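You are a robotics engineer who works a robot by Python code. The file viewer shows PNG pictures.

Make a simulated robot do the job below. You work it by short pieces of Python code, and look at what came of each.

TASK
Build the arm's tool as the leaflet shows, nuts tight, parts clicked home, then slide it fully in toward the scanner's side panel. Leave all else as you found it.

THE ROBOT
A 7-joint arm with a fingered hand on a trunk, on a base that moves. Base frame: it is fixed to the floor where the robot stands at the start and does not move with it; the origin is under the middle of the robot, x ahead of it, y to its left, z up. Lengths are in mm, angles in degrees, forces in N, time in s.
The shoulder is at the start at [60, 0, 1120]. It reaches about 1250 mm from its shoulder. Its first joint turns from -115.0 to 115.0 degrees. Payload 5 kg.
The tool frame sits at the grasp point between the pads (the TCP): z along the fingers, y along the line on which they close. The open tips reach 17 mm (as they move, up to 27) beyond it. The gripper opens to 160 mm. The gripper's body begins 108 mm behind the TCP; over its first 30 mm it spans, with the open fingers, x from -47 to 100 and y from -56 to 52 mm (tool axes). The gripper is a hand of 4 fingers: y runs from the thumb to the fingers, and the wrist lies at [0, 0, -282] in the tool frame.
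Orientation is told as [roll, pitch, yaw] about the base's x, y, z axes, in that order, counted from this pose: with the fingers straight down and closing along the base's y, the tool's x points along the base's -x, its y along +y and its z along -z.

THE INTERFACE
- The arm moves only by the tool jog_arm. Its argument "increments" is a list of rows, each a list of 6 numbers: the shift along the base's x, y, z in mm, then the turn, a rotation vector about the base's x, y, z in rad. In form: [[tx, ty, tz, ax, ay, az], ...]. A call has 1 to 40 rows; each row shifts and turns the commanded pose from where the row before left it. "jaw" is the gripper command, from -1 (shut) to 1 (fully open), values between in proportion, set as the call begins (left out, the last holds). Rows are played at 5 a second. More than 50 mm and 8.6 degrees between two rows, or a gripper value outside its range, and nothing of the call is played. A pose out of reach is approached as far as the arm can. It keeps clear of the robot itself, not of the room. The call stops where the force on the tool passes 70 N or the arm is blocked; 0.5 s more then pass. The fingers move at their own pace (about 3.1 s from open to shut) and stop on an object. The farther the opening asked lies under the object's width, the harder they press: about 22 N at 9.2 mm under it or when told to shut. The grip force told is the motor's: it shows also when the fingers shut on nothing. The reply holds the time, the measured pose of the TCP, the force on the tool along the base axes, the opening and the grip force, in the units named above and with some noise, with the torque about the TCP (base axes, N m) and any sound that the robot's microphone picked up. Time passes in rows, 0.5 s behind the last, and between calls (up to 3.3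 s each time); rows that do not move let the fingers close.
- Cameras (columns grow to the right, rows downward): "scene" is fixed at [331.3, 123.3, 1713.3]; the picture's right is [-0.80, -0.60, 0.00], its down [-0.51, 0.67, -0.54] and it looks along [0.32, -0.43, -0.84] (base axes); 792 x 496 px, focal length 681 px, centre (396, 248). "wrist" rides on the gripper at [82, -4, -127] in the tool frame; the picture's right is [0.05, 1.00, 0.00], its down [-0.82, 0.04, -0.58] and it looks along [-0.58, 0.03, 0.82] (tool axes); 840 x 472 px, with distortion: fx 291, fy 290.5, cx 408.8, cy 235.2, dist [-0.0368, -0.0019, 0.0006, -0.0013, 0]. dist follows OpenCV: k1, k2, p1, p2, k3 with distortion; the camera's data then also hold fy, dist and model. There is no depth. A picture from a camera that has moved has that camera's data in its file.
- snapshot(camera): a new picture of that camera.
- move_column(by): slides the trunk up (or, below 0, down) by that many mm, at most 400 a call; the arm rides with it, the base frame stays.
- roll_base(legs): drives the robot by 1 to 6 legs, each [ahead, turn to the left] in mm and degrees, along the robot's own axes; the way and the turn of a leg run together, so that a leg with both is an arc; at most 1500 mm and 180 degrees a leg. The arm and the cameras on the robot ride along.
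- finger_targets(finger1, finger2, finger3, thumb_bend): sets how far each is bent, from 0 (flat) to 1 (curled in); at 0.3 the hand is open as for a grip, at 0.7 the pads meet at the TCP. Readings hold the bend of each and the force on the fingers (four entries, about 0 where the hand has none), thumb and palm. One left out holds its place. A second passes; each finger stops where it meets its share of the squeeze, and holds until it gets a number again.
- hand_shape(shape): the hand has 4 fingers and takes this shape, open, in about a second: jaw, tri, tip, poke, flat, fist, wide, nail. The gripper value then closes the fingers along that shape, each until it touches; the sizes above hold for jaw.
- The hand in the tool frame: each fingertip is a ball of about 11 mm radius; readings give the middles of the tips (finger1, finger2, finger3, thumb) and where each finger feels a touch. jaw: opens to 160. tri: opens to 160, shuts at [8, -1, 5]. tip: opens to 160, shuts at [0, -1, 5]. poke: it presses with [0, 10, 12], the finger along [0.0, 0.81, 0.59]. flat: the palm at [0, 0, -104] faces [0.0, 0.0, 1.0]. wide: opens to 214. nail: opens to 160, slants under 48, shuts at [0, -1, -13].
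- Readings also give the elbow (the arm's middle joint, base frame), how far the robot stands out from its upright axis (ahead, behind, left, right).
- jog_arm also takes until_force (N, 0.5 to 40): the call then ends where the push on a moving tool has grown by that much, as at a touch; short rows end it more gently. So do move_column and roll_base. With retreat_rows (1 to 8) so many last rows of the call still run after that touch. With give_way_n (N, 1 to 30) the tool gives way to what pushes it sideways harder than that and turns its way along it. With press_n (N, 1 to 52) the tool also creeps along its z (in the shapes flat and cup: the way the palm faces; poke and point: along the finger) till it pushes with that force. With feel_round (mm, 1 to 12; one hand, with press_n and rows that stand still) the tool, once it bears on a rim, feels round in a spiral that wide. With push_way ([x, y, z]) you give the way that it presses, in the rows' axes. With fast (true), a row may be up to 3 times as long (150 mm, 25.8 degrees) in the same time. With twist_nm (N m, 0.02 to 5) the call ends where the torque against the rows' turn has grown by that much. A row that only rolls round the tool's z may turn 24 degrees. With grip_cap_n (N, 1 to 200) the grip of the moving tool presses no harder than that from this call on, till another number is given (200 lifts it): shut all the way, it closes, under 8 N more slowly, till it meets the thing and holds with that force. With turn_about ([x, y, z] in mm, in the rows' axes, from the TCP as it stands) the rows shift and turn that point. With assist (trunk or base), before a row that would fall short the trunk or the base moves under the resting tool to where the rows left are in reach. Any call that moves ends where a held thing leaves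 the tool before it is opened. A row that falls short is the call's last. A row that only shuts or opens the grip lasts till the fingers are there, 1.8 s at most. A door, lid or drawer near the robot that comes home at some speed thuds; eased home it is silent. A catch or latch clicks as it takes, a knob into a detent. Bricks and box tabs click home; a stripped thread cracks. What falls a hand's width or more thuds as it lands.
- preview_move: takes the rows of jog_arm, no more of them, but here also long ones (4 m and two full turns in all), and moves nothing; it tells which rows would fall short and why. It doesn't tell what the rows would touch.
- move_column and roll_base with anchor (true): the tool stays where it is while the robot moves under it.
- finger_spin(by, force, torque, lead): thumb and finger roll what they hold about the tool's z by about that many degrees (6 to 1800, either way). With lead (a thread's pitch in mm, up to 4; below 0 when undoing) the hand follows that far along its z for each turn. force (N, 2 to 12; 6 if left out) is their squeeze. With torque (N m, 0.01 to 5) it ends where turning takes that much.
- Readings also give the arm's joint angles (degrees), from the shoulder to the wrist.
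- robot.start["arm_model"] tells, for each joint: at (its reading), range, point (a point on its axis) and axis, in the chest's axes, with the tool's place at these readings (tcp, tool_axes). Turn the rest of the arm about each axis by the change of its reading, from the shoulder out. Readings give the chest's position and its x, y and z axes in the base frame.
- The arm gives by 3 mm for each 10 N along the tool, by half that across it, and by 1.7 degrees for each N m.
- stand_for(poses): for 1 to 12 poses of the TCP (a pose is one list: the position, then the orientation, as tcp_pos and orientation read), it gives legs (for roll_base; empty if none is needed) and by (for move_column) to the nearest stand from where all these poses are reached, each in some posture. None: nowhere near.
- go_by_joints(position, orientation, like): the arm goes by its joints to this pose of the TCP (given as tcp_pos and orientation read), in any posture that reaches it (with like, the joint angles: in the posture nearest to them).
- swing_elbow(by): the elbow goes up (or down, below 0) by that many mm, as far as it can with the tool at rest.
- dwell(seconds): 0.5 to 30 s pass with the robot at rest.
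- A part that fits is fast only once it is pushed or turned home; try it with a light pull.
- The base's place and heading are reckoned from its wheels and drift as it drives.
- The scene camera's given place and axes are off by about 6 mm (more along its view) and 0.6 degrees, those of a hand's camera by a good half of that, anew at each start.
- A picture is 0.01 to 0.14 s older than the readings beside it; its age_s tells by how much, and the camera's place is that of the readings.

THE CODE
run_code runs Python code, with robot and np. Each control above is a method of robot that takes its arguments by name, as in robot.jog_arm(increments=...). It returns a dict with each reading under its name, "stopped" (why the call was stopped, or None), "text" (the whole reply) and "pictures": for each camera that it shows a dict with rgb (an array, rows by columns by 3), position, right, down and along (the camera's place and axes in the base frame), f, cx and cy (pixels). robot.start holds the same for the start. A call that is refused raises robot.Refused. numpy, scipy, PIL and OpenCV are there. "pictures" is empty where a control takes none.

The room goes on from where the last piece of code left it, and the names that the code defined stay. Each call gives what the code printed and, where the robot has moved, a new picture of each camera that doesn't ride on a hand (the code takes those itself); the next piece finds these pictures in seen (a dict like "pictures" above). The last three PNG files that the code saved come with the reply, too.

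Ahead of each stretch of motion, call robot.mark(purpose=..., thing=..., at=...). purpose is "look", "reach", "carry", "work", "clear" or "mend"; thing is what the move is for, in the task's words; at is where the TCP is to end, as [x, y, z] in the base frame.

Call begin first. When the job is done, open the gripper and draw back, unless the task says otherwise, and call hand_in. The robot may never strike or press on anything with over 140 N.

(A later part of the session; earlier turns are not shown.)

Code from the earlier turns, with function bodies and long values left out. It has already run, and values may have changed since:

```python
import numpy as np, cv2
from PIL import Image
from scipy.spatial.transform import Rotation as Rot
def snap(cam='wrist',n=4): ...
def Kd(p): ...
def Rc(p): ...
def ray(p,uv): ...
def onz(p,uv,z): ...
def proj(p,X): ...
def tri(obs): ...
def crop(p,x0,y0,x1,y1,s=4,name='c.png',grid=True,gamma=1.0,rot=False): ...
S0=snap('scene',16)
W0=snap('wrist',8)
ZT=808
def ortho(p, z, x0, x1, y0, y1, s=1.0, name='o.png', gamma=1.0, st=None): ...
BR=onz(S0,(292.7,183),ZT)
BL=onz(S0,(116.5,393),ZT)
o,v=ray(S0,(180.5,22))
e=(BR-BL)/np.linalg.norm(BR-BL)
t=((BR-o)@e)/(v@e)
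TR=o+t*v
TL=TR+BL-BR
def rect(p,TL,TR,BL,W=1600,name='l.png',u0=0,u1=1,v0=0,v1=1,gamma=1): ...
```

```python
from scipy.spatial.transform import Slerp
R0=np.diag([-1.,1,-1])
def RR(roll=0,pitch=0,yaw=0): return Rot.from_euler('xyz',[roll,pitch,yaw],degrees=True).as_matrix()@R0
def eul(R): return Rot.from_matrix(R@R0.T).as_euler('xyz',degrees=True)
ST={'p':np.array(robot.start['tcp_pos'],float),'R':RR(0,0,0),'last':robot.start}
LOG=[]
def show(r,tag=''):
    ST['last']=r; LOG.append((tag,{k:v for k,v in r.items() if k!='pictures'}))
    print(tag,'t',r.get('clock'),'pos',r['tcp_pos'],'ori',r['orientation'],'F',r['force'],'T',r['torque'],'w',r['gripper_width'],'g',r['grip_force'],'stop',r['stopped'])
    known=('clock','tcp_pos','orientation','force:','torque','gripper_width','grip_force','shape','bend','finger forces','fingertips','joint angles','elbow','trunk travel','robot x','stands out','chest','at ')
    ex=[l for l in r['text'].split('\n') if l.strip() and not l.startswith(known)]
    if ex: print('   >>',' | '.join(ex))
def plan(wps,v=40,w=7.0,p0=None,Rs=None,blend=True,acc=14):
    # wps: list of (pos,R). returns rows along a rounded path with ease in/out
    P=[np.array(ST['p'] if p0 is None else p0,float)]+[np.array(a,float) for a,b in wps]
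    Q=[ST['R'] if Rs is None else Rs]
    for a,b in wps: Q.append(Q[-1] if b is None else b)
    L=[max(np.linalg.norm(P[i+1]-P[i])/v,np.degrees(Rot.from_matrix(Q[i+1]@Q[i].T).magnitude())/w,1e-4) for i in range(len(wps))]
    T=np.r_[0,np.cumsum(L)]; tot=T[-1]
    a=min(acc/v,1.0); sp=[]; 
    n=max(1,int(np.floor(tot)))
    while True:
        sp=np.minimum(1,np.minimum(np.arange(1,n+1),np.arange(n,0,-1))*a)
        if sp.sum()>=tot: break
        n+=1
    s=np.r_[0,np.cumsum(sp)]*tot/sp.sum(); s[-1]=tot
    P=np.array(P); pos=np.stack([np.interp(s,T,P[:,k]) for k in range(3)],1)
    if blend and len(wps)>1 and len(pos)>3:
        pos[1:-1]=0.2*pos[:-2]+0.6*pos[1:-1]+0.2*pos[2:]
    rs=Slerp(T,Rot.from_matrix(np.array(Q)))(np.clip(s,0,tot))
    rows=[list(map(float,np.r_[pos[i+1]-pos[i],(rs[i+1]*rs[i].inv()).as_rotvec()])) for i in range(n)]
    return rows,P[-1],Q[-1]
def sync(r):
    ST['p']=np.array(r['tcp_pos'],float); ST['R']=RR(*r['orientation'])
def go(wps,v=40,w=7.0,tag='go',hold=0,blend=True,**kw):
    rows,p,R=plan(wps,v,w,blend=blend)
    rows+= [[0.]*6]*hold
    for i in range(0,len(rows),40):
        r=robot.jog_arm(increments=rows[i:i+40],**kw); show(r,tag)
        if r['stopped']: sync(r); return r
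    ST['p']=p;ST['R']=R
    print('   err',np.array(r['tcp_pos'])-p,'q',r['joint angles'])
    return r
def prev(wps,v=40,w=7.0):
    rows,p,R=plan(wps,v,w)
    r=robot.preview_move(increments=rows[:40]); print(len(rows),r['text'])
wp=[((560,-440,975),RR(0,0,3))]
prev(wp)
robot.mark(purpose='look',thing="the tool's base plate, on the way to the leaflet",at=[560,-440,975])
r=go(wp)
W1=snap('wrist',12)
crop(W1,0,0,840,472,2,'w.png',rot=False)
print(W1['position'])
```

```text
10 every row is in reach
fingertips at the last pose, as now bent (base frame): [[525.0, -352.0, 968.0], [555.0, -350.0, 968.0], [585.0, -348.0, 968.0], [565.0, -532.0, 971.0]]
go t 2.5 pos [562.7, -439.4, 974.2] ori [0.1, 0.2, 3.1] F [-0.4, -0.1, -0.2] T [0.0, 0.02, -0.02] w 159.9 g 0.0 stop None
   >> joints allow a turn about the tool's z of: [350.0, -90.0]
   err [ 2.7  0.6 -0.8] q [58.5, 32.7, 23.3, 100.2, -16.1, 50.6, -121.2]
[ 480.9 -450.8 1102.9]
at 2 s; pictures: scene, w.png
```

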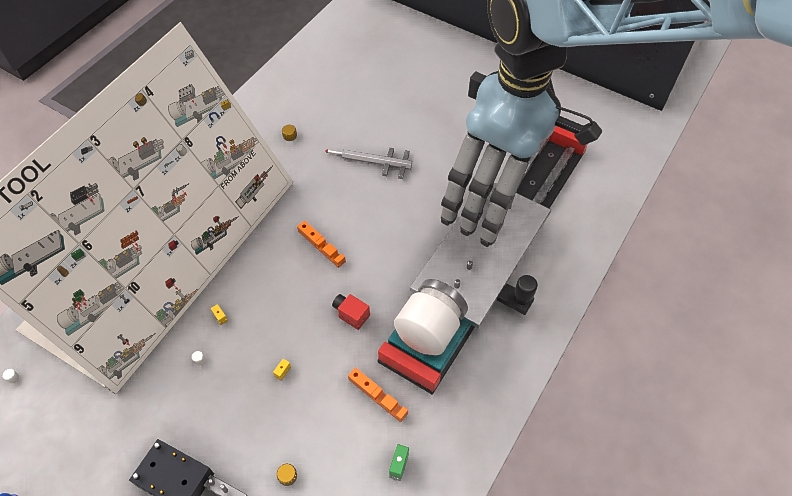

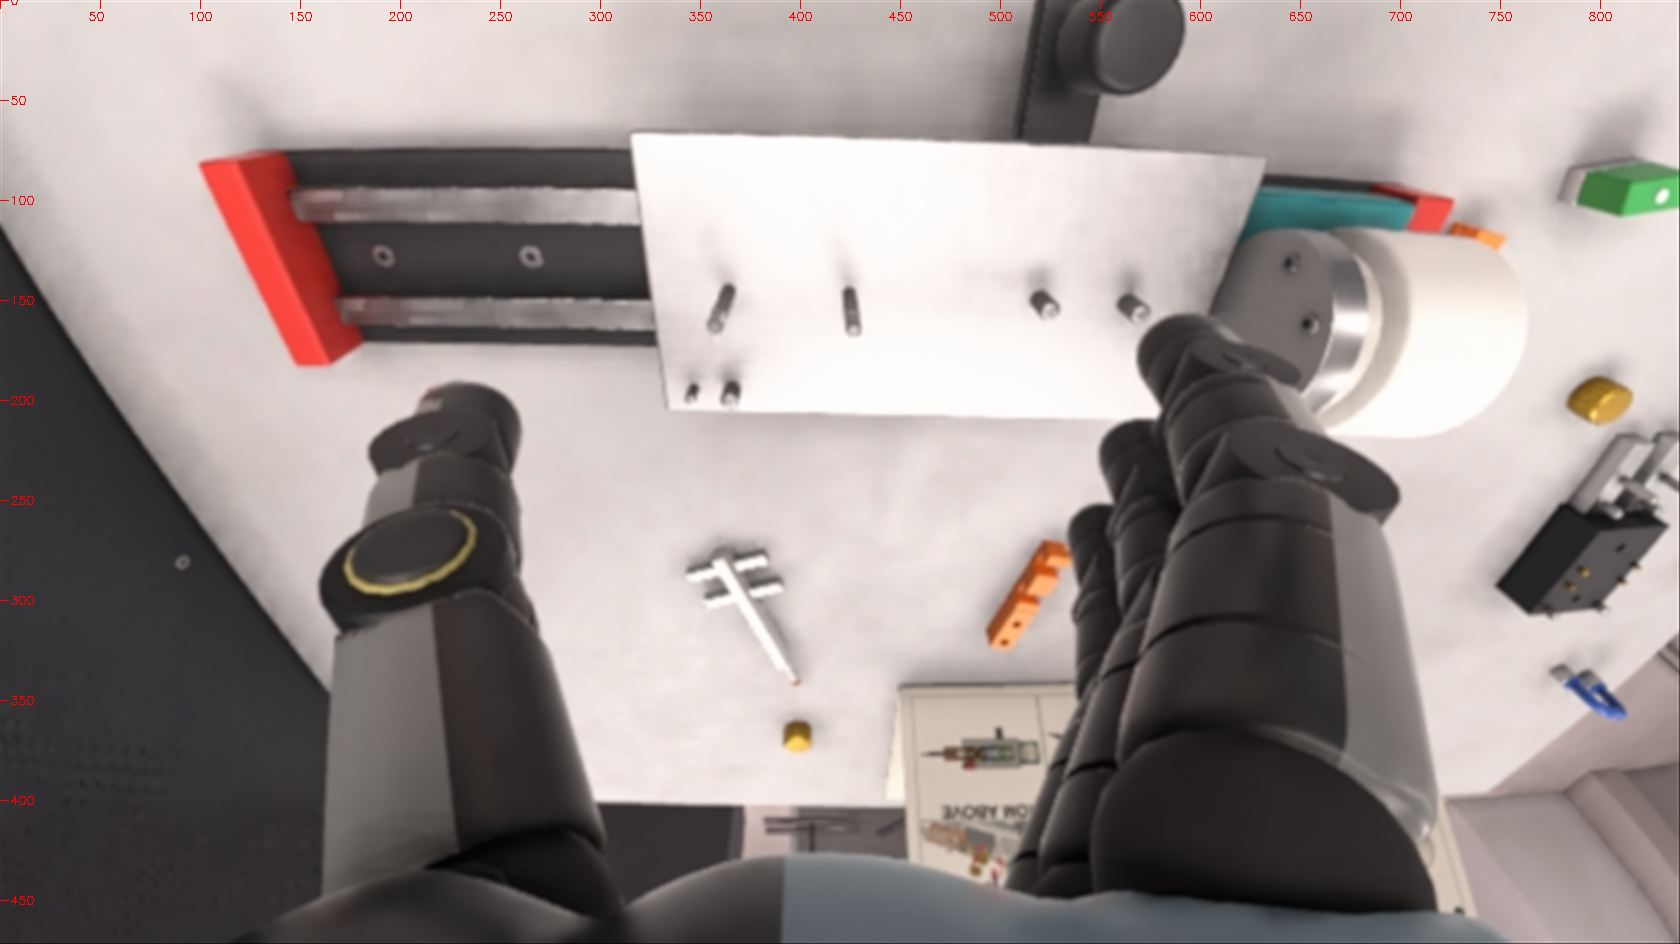

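```python
for i in range(4):
    p=robot.snapshot(camera='wrist')['pictures']['wrist']; print(p['position'],p['along'].tolist(),p['right'].tolist(),p['age_s'])
print(LOG[-1][1]['text'])
print(LOG[-1][1]['chest position'])
crop(W1,300,50,660,230,4.5,'c.png',gamma=2.5)
crop(W1,320,120,460,220,11,'c2.png',gamma=2.5)
```

```text
[ 480.9 -450.8 1102.9] [0.5725, 0.0633, -0.8175] [-0.105, 0.9945, 0.0035] 0.028
[ 480.9 -450.8 1102.9] [0.5725, 0.0633, -0.8175] [-0.105, 0.9945, 0.0035] 0.028
[ 480.9 -450.8 1102.9] [0.5725, 0.0633, -0.8175] [-0.105, 0.9945, 0.0035] 0.028
[ 480.9 -450.8 1102.9] [0.5725, 0.0633, -0.8175] [-0.105, 0.9945, 0.0035] 0.028
clock: 2.5
tcp_pos: [562.7, -439.4, 974.2]
orientation: [0.1, 0.2, 3.1]
force: [-0.4, -0.1, -0.2]
torque: [0.0, 0.02, -0.02]
gripper_width: 159.9
grip_force: 0.0
shape: jaw
bend: [0.3, 0.3, 0.3, 0.3]
finger forces: [0.0, 0.1, 0.0, 0.1, 0.0, 0.1]
fingertips: [[29.9, 89.8, 6.4], [0.0, 89.9, 5.5], [-29.9, 90.4, 5.5], [0.5, -91.7, 2.8]]
joint angles: [58.5, 32.7, 23.3, 100.2, -16.1, 50.6, -121.2]
elbow: [233.4, -250.5, 1518.1]
joints allow a turn about the tool's z of: [350.0, -90.0]
trunk travel left (down, up): [-475.0, 515.0]
robot x, y, heading: [-1.4, 0.7, -0.1]
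stands out: [630.0, 310.0, 350.0, 549.0]
chest position: [0.1, -1.2, 1120.9]
chest axes: [[1.0, 0.0, 0.0], [0.0, 1.0, 0.0001], [0.0, -0.0001, 1.0]]
[0.1, -1.2, 1120.9]
at 2 s; pictures: c.png, c2.png
```

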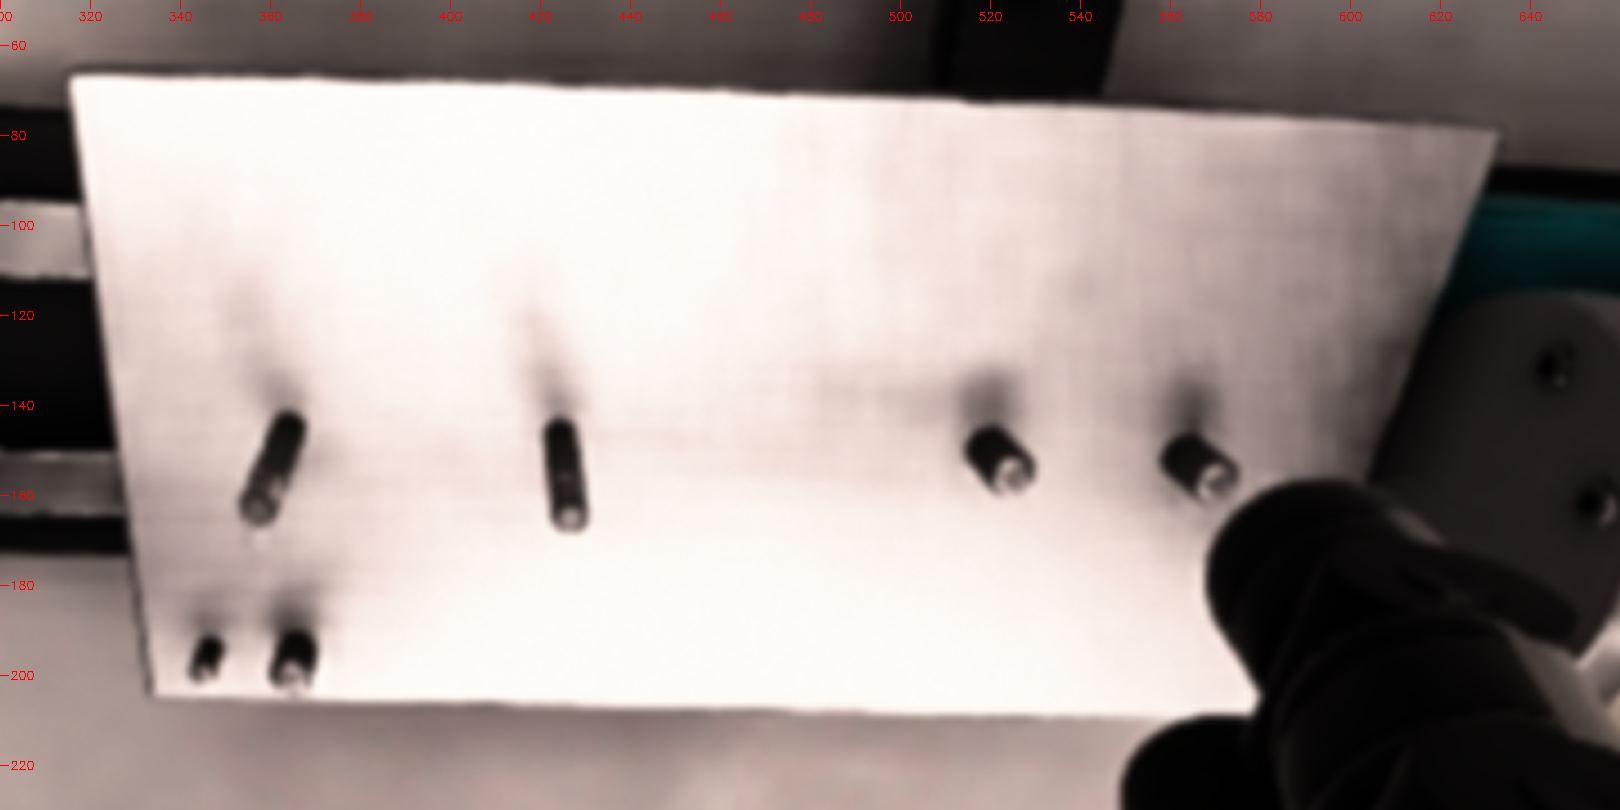

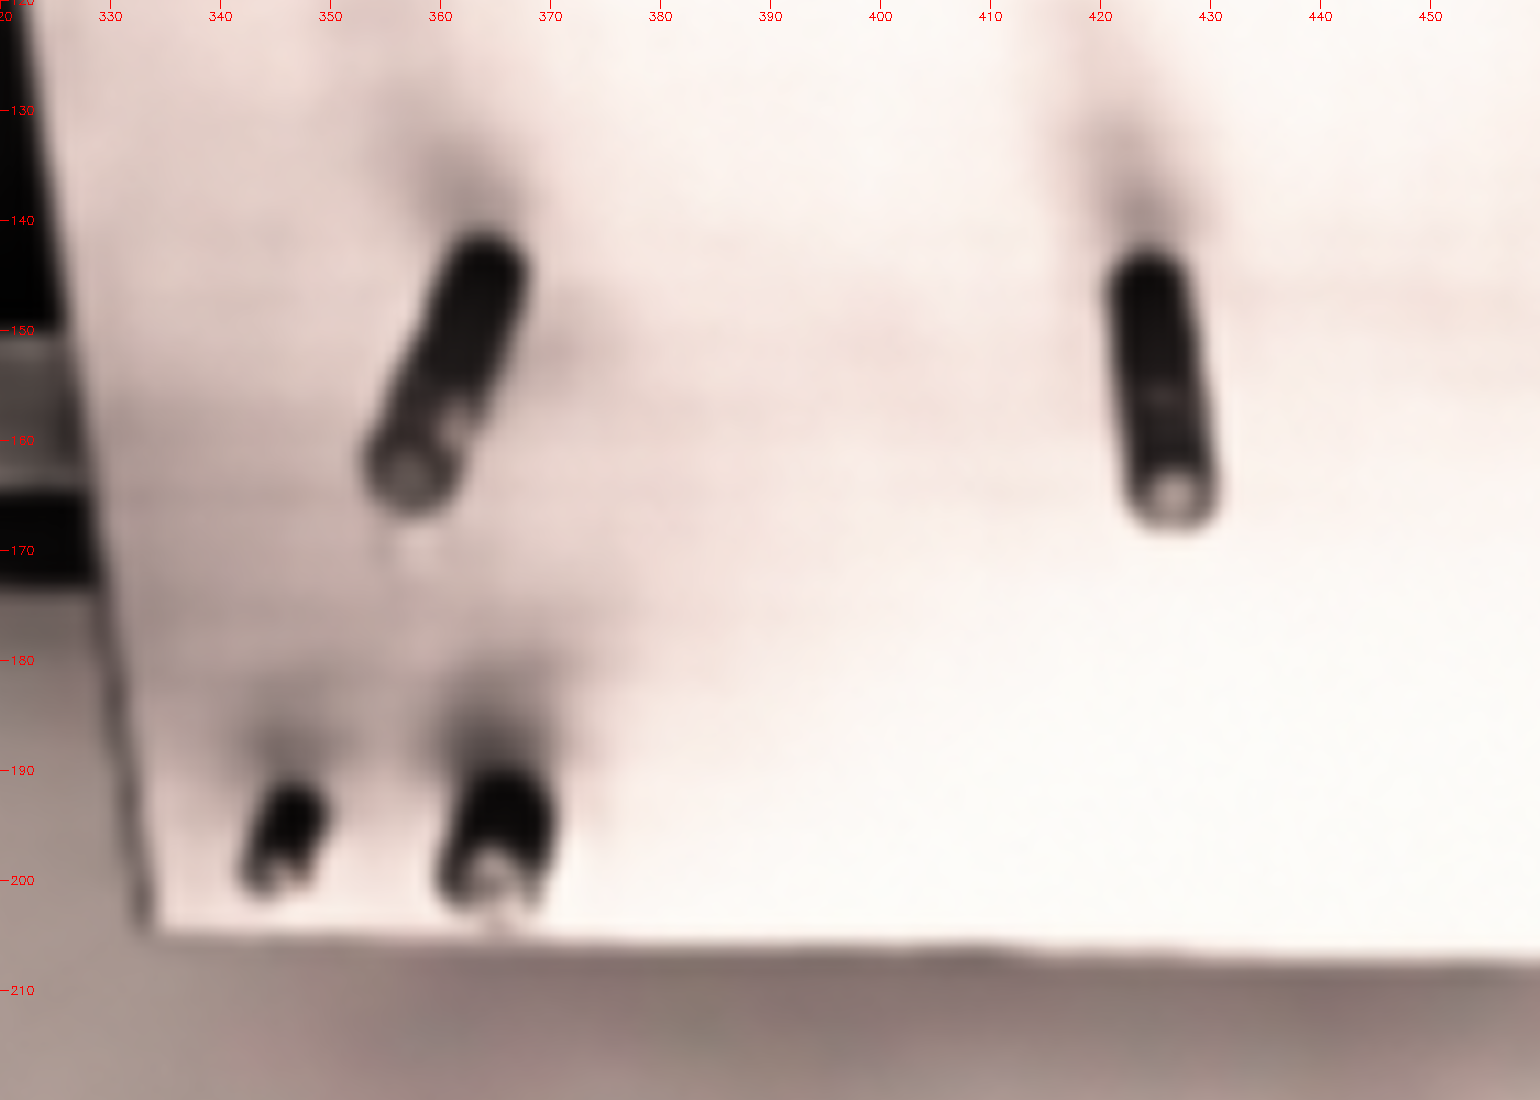

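```python
pts={'cNR':((550,208.8),(316,66.8)),'cFR':((486.5,178.6),(333.5,204.7)),'cNL':((477.8,323.8),(632.8,79)),
'stud1b':((508.7,206.6),(364,144.6)),'stud1t':((511.5,194),(357.3,162.5)),'stud2b':((494,229),(424.2,146.2)),'stud2t':((496.3,216.3),(426.5,164.5)),
'dow1b':((469,266.5),(519.8,149.5)),'dow2b':((456.5,285),(563.8,151.3)),'pA':((483.5,194),(365.6,194)),'pB':((489,186.3),(346.8,194)),
'screw1':((550.3,154.3),(192,128)),'screw2':((532,182),(265.8,128)),'nut':((289.5,132.5),(398.7,368)),'tip':((326.5,151),(398,341)),'leafBR':((292.7,183),(450,342.5))}
for k,(a,b) in pts.items(): print(k,tri([(S0,a),(W1,b)]))
for p,r in [(W0,robot.start),(W1,LOG[-1][1])]:
    R=RR(*r['orientation']); print(R.T@(p['position']-r['tcp_pos'])); print(np.array2string(R.T@Rc(p),precision=4))
crop(S0,465,170,525,240,14,'c.png')
crop(S0,440,245,490,300,14,'c2.png')
```

```text
cNR (array([ 510.54, -514.6 ,  860.68]), [3.2, 3.2])
cFR (array([ 625.49, -508.02,  856.23]), [0.31, 0.31])
cNL (array([ 490.58, -280.04,  865.44]), [2.99, 2.99])
stud1b (array([ 564.85, -479.57,  859.2 ]), [2.34, 2.34])
stud1t (array([ 567.04, -480.59,  890.37]), [0.7, 0.7])
stud2b (array([ 559.92, -428.93,  861.73]), [2.13, 2.13])
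stud2t (array([ 561.52, -428.44,  895.37]), [0.93, 0.93])
dow1b (array([ 552.56, -349.18,  865.33]), [1.97, 1.97])
dow2b (array([ 549.31, -312.04,  866.73]), [1.98, 1.98])
pA (array([ 610.93, -477.46,  857.97]), [1.29, 1.29])
pB (array([ 612.13, -494.87,  858.86]), [1.19, 1.19])
screw1 (array([ 589.45, -678.18,  780.07]), [1.6, 1.6])
screw2 (array([ 575.18, -584.11,  806.38]), [2.41, 2.41])
nut (array([ 970.94, -415.81,  817.72]), [0.36, 0.36])
tip (array([ 893.01, -423.54,  816.07]), [0.56, 0.56])
leafBR (array([ 894.32, -337.23,  812.94]), [0.12, 0.12])
[  82.18   -4.78 -128.25]
[[ 0.0523 -0.8144 -0.5779]
 [ 0.9986  0.0434  0.0294]
 [ 0.0012 -0.5787  0.8156]]
[  82.75   -6.74 -128.42]
[[ 0.0511 -0.8145 -0.5779]
 [ 0.9987  0.0408  0.0308]
 [-0.0015 -0.5787  0.8155]]
at 2 s; pictures: c.png, c2.png
```

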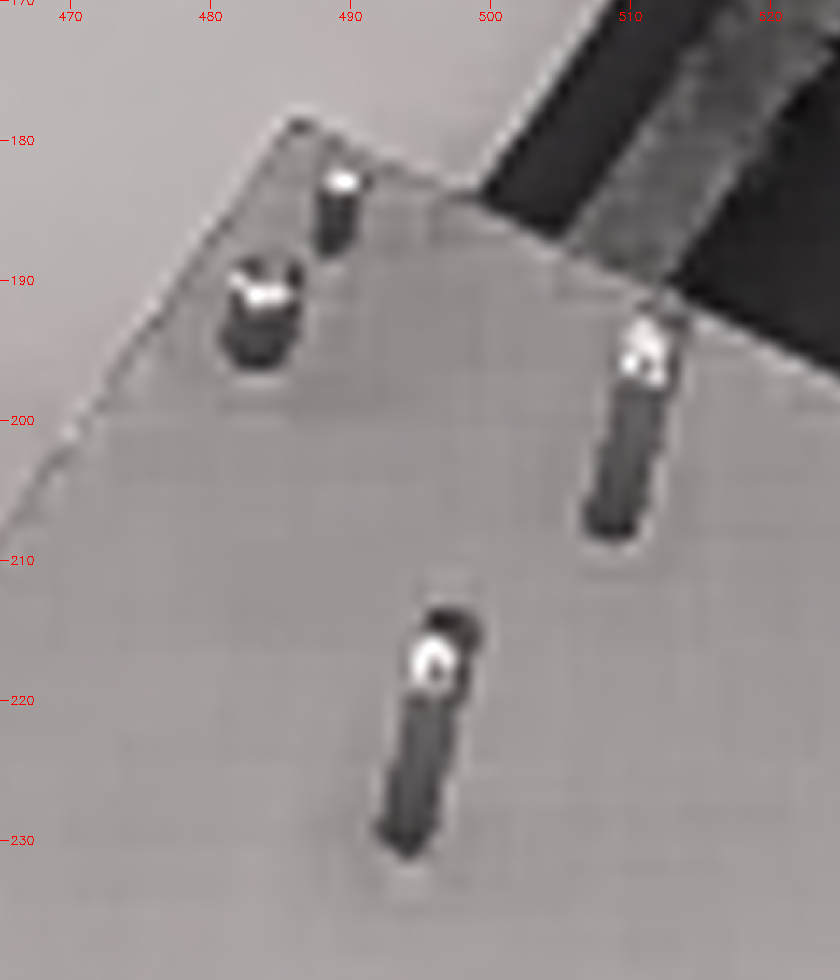

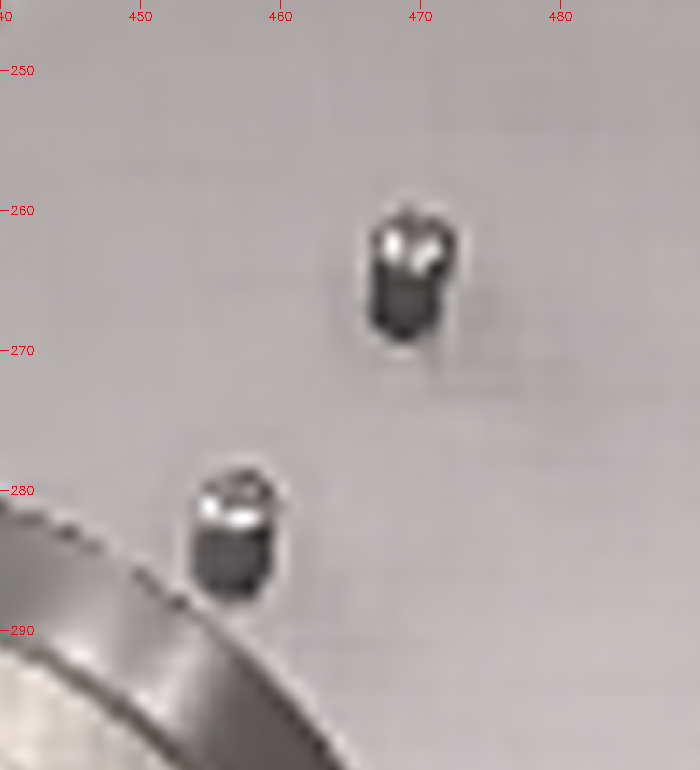

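```python
CT=np.array([82.18,-4.78,-128.25]); CR=RR(0.1,-0.1,0).T@Rc(W0)
def tcp_from_cam(p):
    R=Rc(p)@CR.T; return p['position']-R@CT,R
print(tcp_from_cam(W1)[0],eul(tcp_from_cam(W1)[1]))
nL=np.cross(TR-TL,BL-TL);nL/=np.linalg.norm(nL); 
if nL[0]>0:nL=-nL
print(nL)
def leafpose(u,v,d):
    C=TL+u*(TR-TL)+v*(BL-TL)
    R=RR(0,-24,5)
    cam=C-d*(R@CR[:,2])
    return cam-R@CT,R
for u in(0.72,0.28):
    p,R=leafpose(u,0.50,222); print(p,R@CR[:,2])
    for t in [[30,90,6],[-30,90,6],[0,-92,3],[-50,50,-100]]:
        print('  clear',(p+R@np.array(t)-TL)@nL-11)
pA_,RA=leafpose(0.72,0.50,222)
prev([((700,-300,1000),RR(0,-12,4)),(pA_,RA)])
```

```text
[ 562.22 -441.14  974.38] [0.25 0.21 3.03]
[-0.87 -0.1   0.49]
[ 894.65 -219.53  972.21] [ 0.85  0.1  -0.51]
  clear 69.63233267436445
  clear 33.651291060831326
  clear 59.08797230175891
  clear 107.54098301255058
[872.35 -33.02 972.21] [ 0.85  0.1  -0.51]
  clear 69.63233267436448
  clear 33.651291060831326
  clear 59.087972301758924
  clear 107.54098301255058
13 every row is in reach
fingertips at the last pose, as now bent (base frame): [[862.0, -132.0, 954.0], [889.0, -130.0, 967.0], [917.0, -127.0, 979.0], [904.0, -311.0, 968.0]]
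at 2 s; pictures: scene
```

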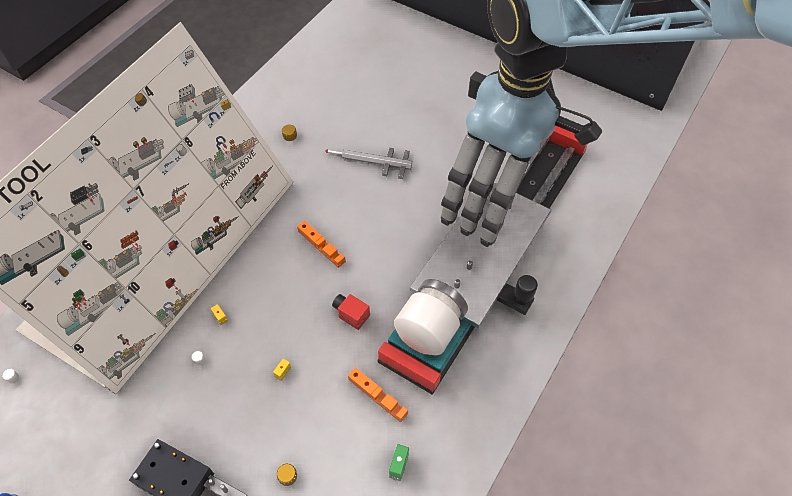

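```python
robot.mark(purpose='look',thing='the leaflet',at=list(map(float,pA_)))
r=go([((700,-320,990),RR(0,-12,4)),(pA_,RA)])
W2=snap('wrist',16)
print(tcp_from_cam(W2)[0]-pA_,eul(tcp_from_cam(W2)[1]))
crop(W2,0,0,840,472,2,'w.png',rot=False)
crop(W2,240,20,590,440,3.5,'c.png',grid=False,rot=True)
```

```text
go t 5.6 pos [896.0, -218.9, 971.8] ori [0.1, -23.8, 5.0] F [0.1, 0.7, 0.2] T [0.04, 0.02, -0.01] w 159.9 g 0.0 stop None
   >> joints allow a turn about the tool's z of: [330.0, -100.0]
   err [ 1.35  0.63 -0.41] q [34.4, 43.8, 26.0, 85.1, -15.5, 32.6, -102.0]
[ 2.98  0.85 -1.59] [  0.18 -23.75   5.  ]
at 6 s; pictures: scene, w.png, c.png
```

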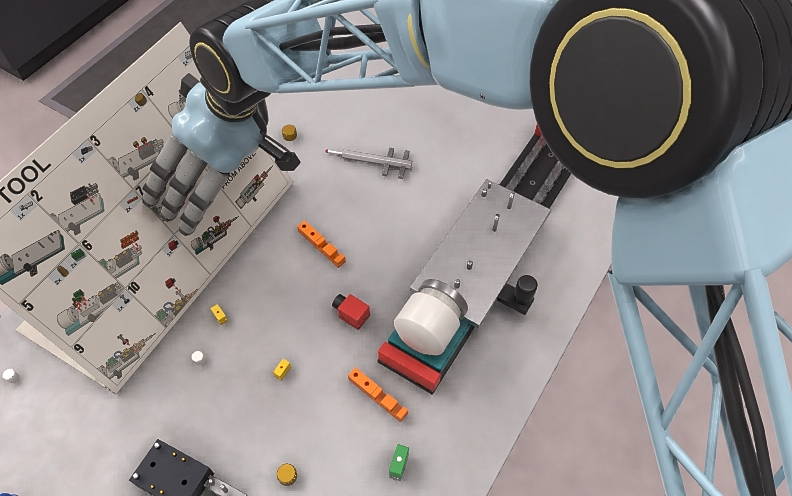

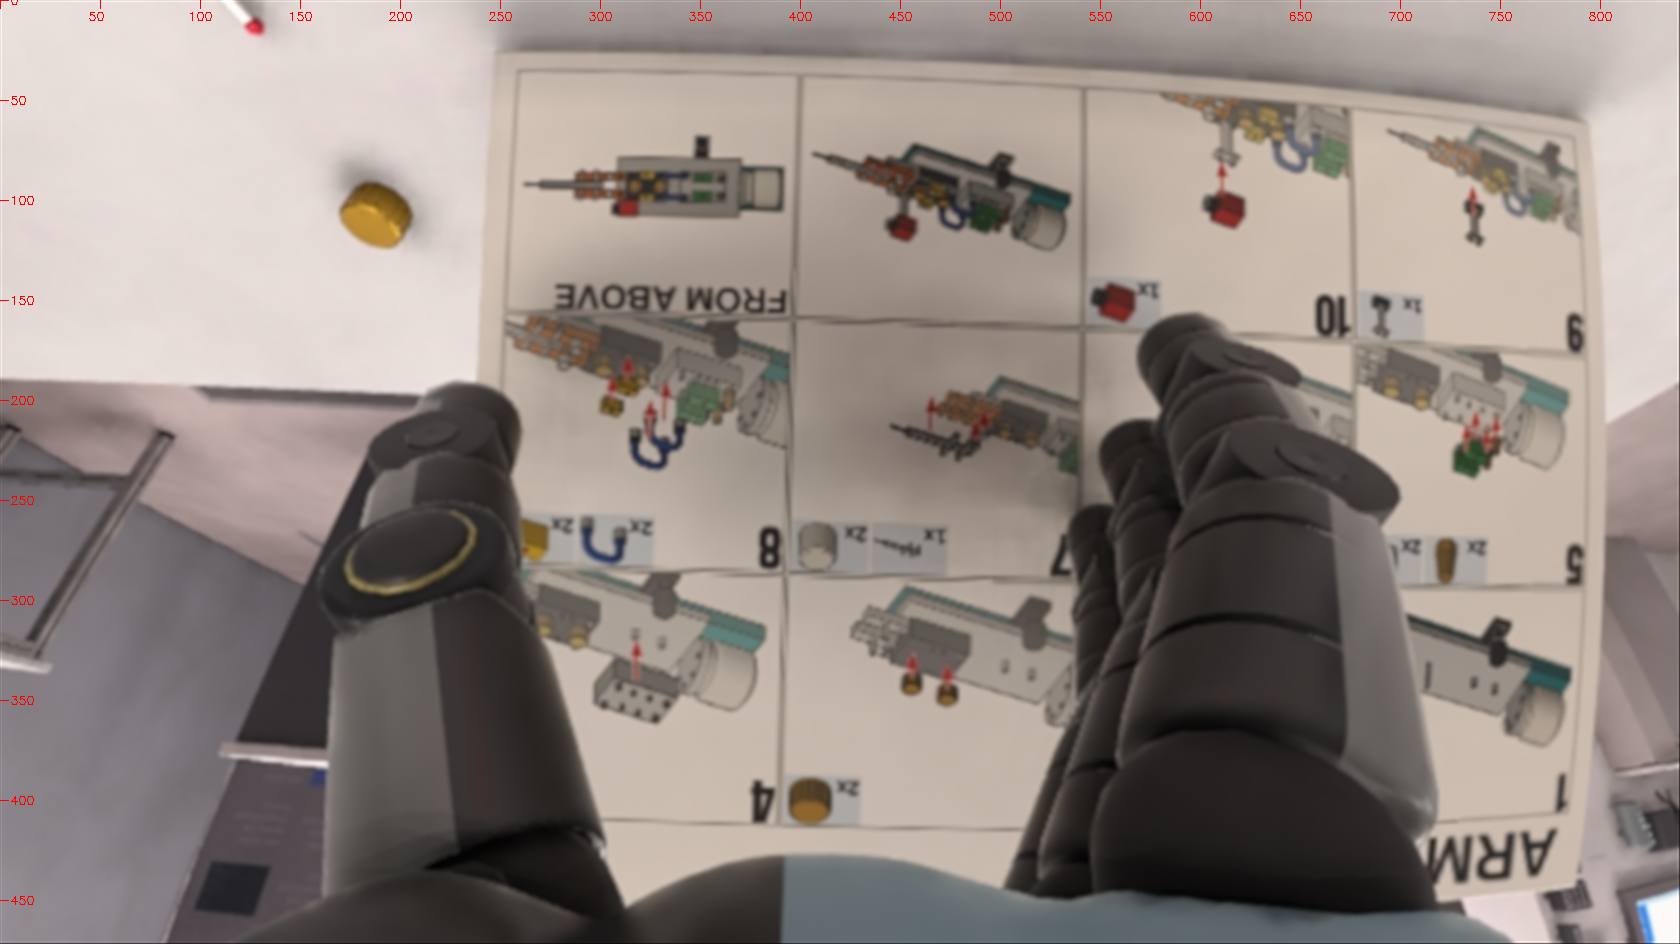

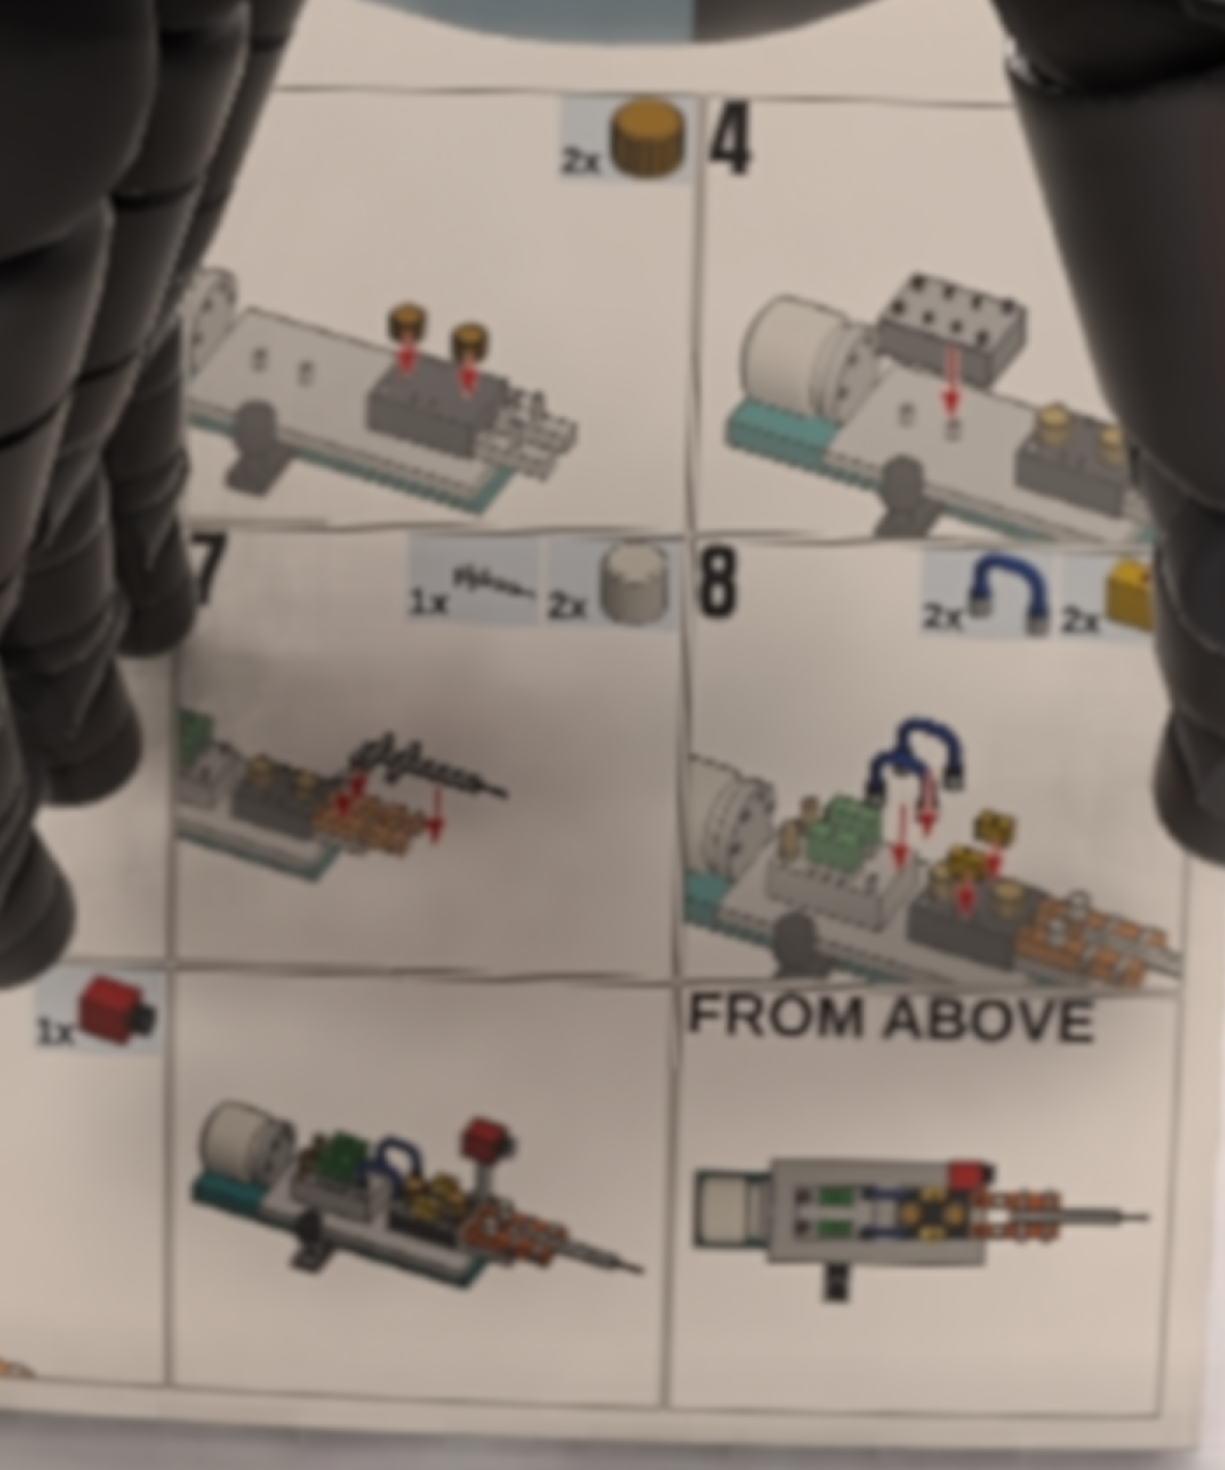

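```python
from scipy import ndimage as ndi
def deconv(im,sig=1.15,nsr=0.004):
    im=np.float32(im); pad=16
    a=np.pad(im,((pad,pad),(pad,pad),(0,0)),mode='reflect')
    fy=np.fft.fftfreq(a.shape[0])[:,None];fx=np.fft.fftfreq(a.shape[1])[None,:]
    H=np.exp(-2*np.pi**2*sig**2*(fx**2+fy**2))
    G=H*(1+nsr)/(H*H+nsr)
    o=np.real(np.fft.ifft2(np.fft.fft2(a,axes=(0,1))*G[...,None],axes=(0,1)))
    return np.float32(o[pad:-pad,pad:-pad])
def sharp(p,sig=1.1,nsr=0.006):
    q=dict(p);q['rgb']=deconv(p['rgb'],sig,nsr);return q
D=sharp(W2)
crop(D,250,40,550,260,5.5,'c.png',grid=False,rot=True)
crop(D,540,30,800,290,5.5,'c2.png',grid=False,rot=True)
crop(D,260,280,550,420,5.5,'c3.png',grid=False,rot=True)
for i in range(4):
    r=robot.dwell(seconds=0.5); p=robot.snapshot(camera='wrist')['pictures']['wrist']
    t,R=tcp_from_cam(p)
    print(r['tcp_pos'],r['orientation'],t,eul(R),r['joint angles'],r['force'])
```

```text
[895.9, -218.5, 971.5] [0.1, -23.9, 5.0] [ 897.54 -218.29  970.3 ] [  0.18 -23.83   5.03] [34.5, 43.7, 26.1, 85.3, -15.5, 32.4, -102.0] [-0.3, 0.1, -0.3]
[895.8, -218.5, 971.4] [0.1, -23.9, 5.0] [ 897.42 -218.27  970.28] [  0.18 -23.82   5.04] [34.5, 43.7, 26.1, 85.3, -15.5, 32.4, -102.0] [1.1, 0.2, -0.4]
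[895.8, -218.6, 971.5] [0.1, -23.9, 5.0] [ 897.42 -218.38  970.28] [  0.18 -23.82   5.04] [34.5, 43.7, 26.1, 85.3, -15.5, 32.4, -102.0] [-0.3, 0.0, -0.1]
[895.8, -218.6, 971.4] [0.1, -23.9, 5.0] [ 897.42 -218.37  970.27] [  0.18 -23.82   5.04] [34.5, 43.7, 26.1, 85.3, -15.5, 32.4, -102.0] [-0.1, -0.3, 0.1]
at 8 s; pictures: scene, c.png, c2.png, c3.png
```

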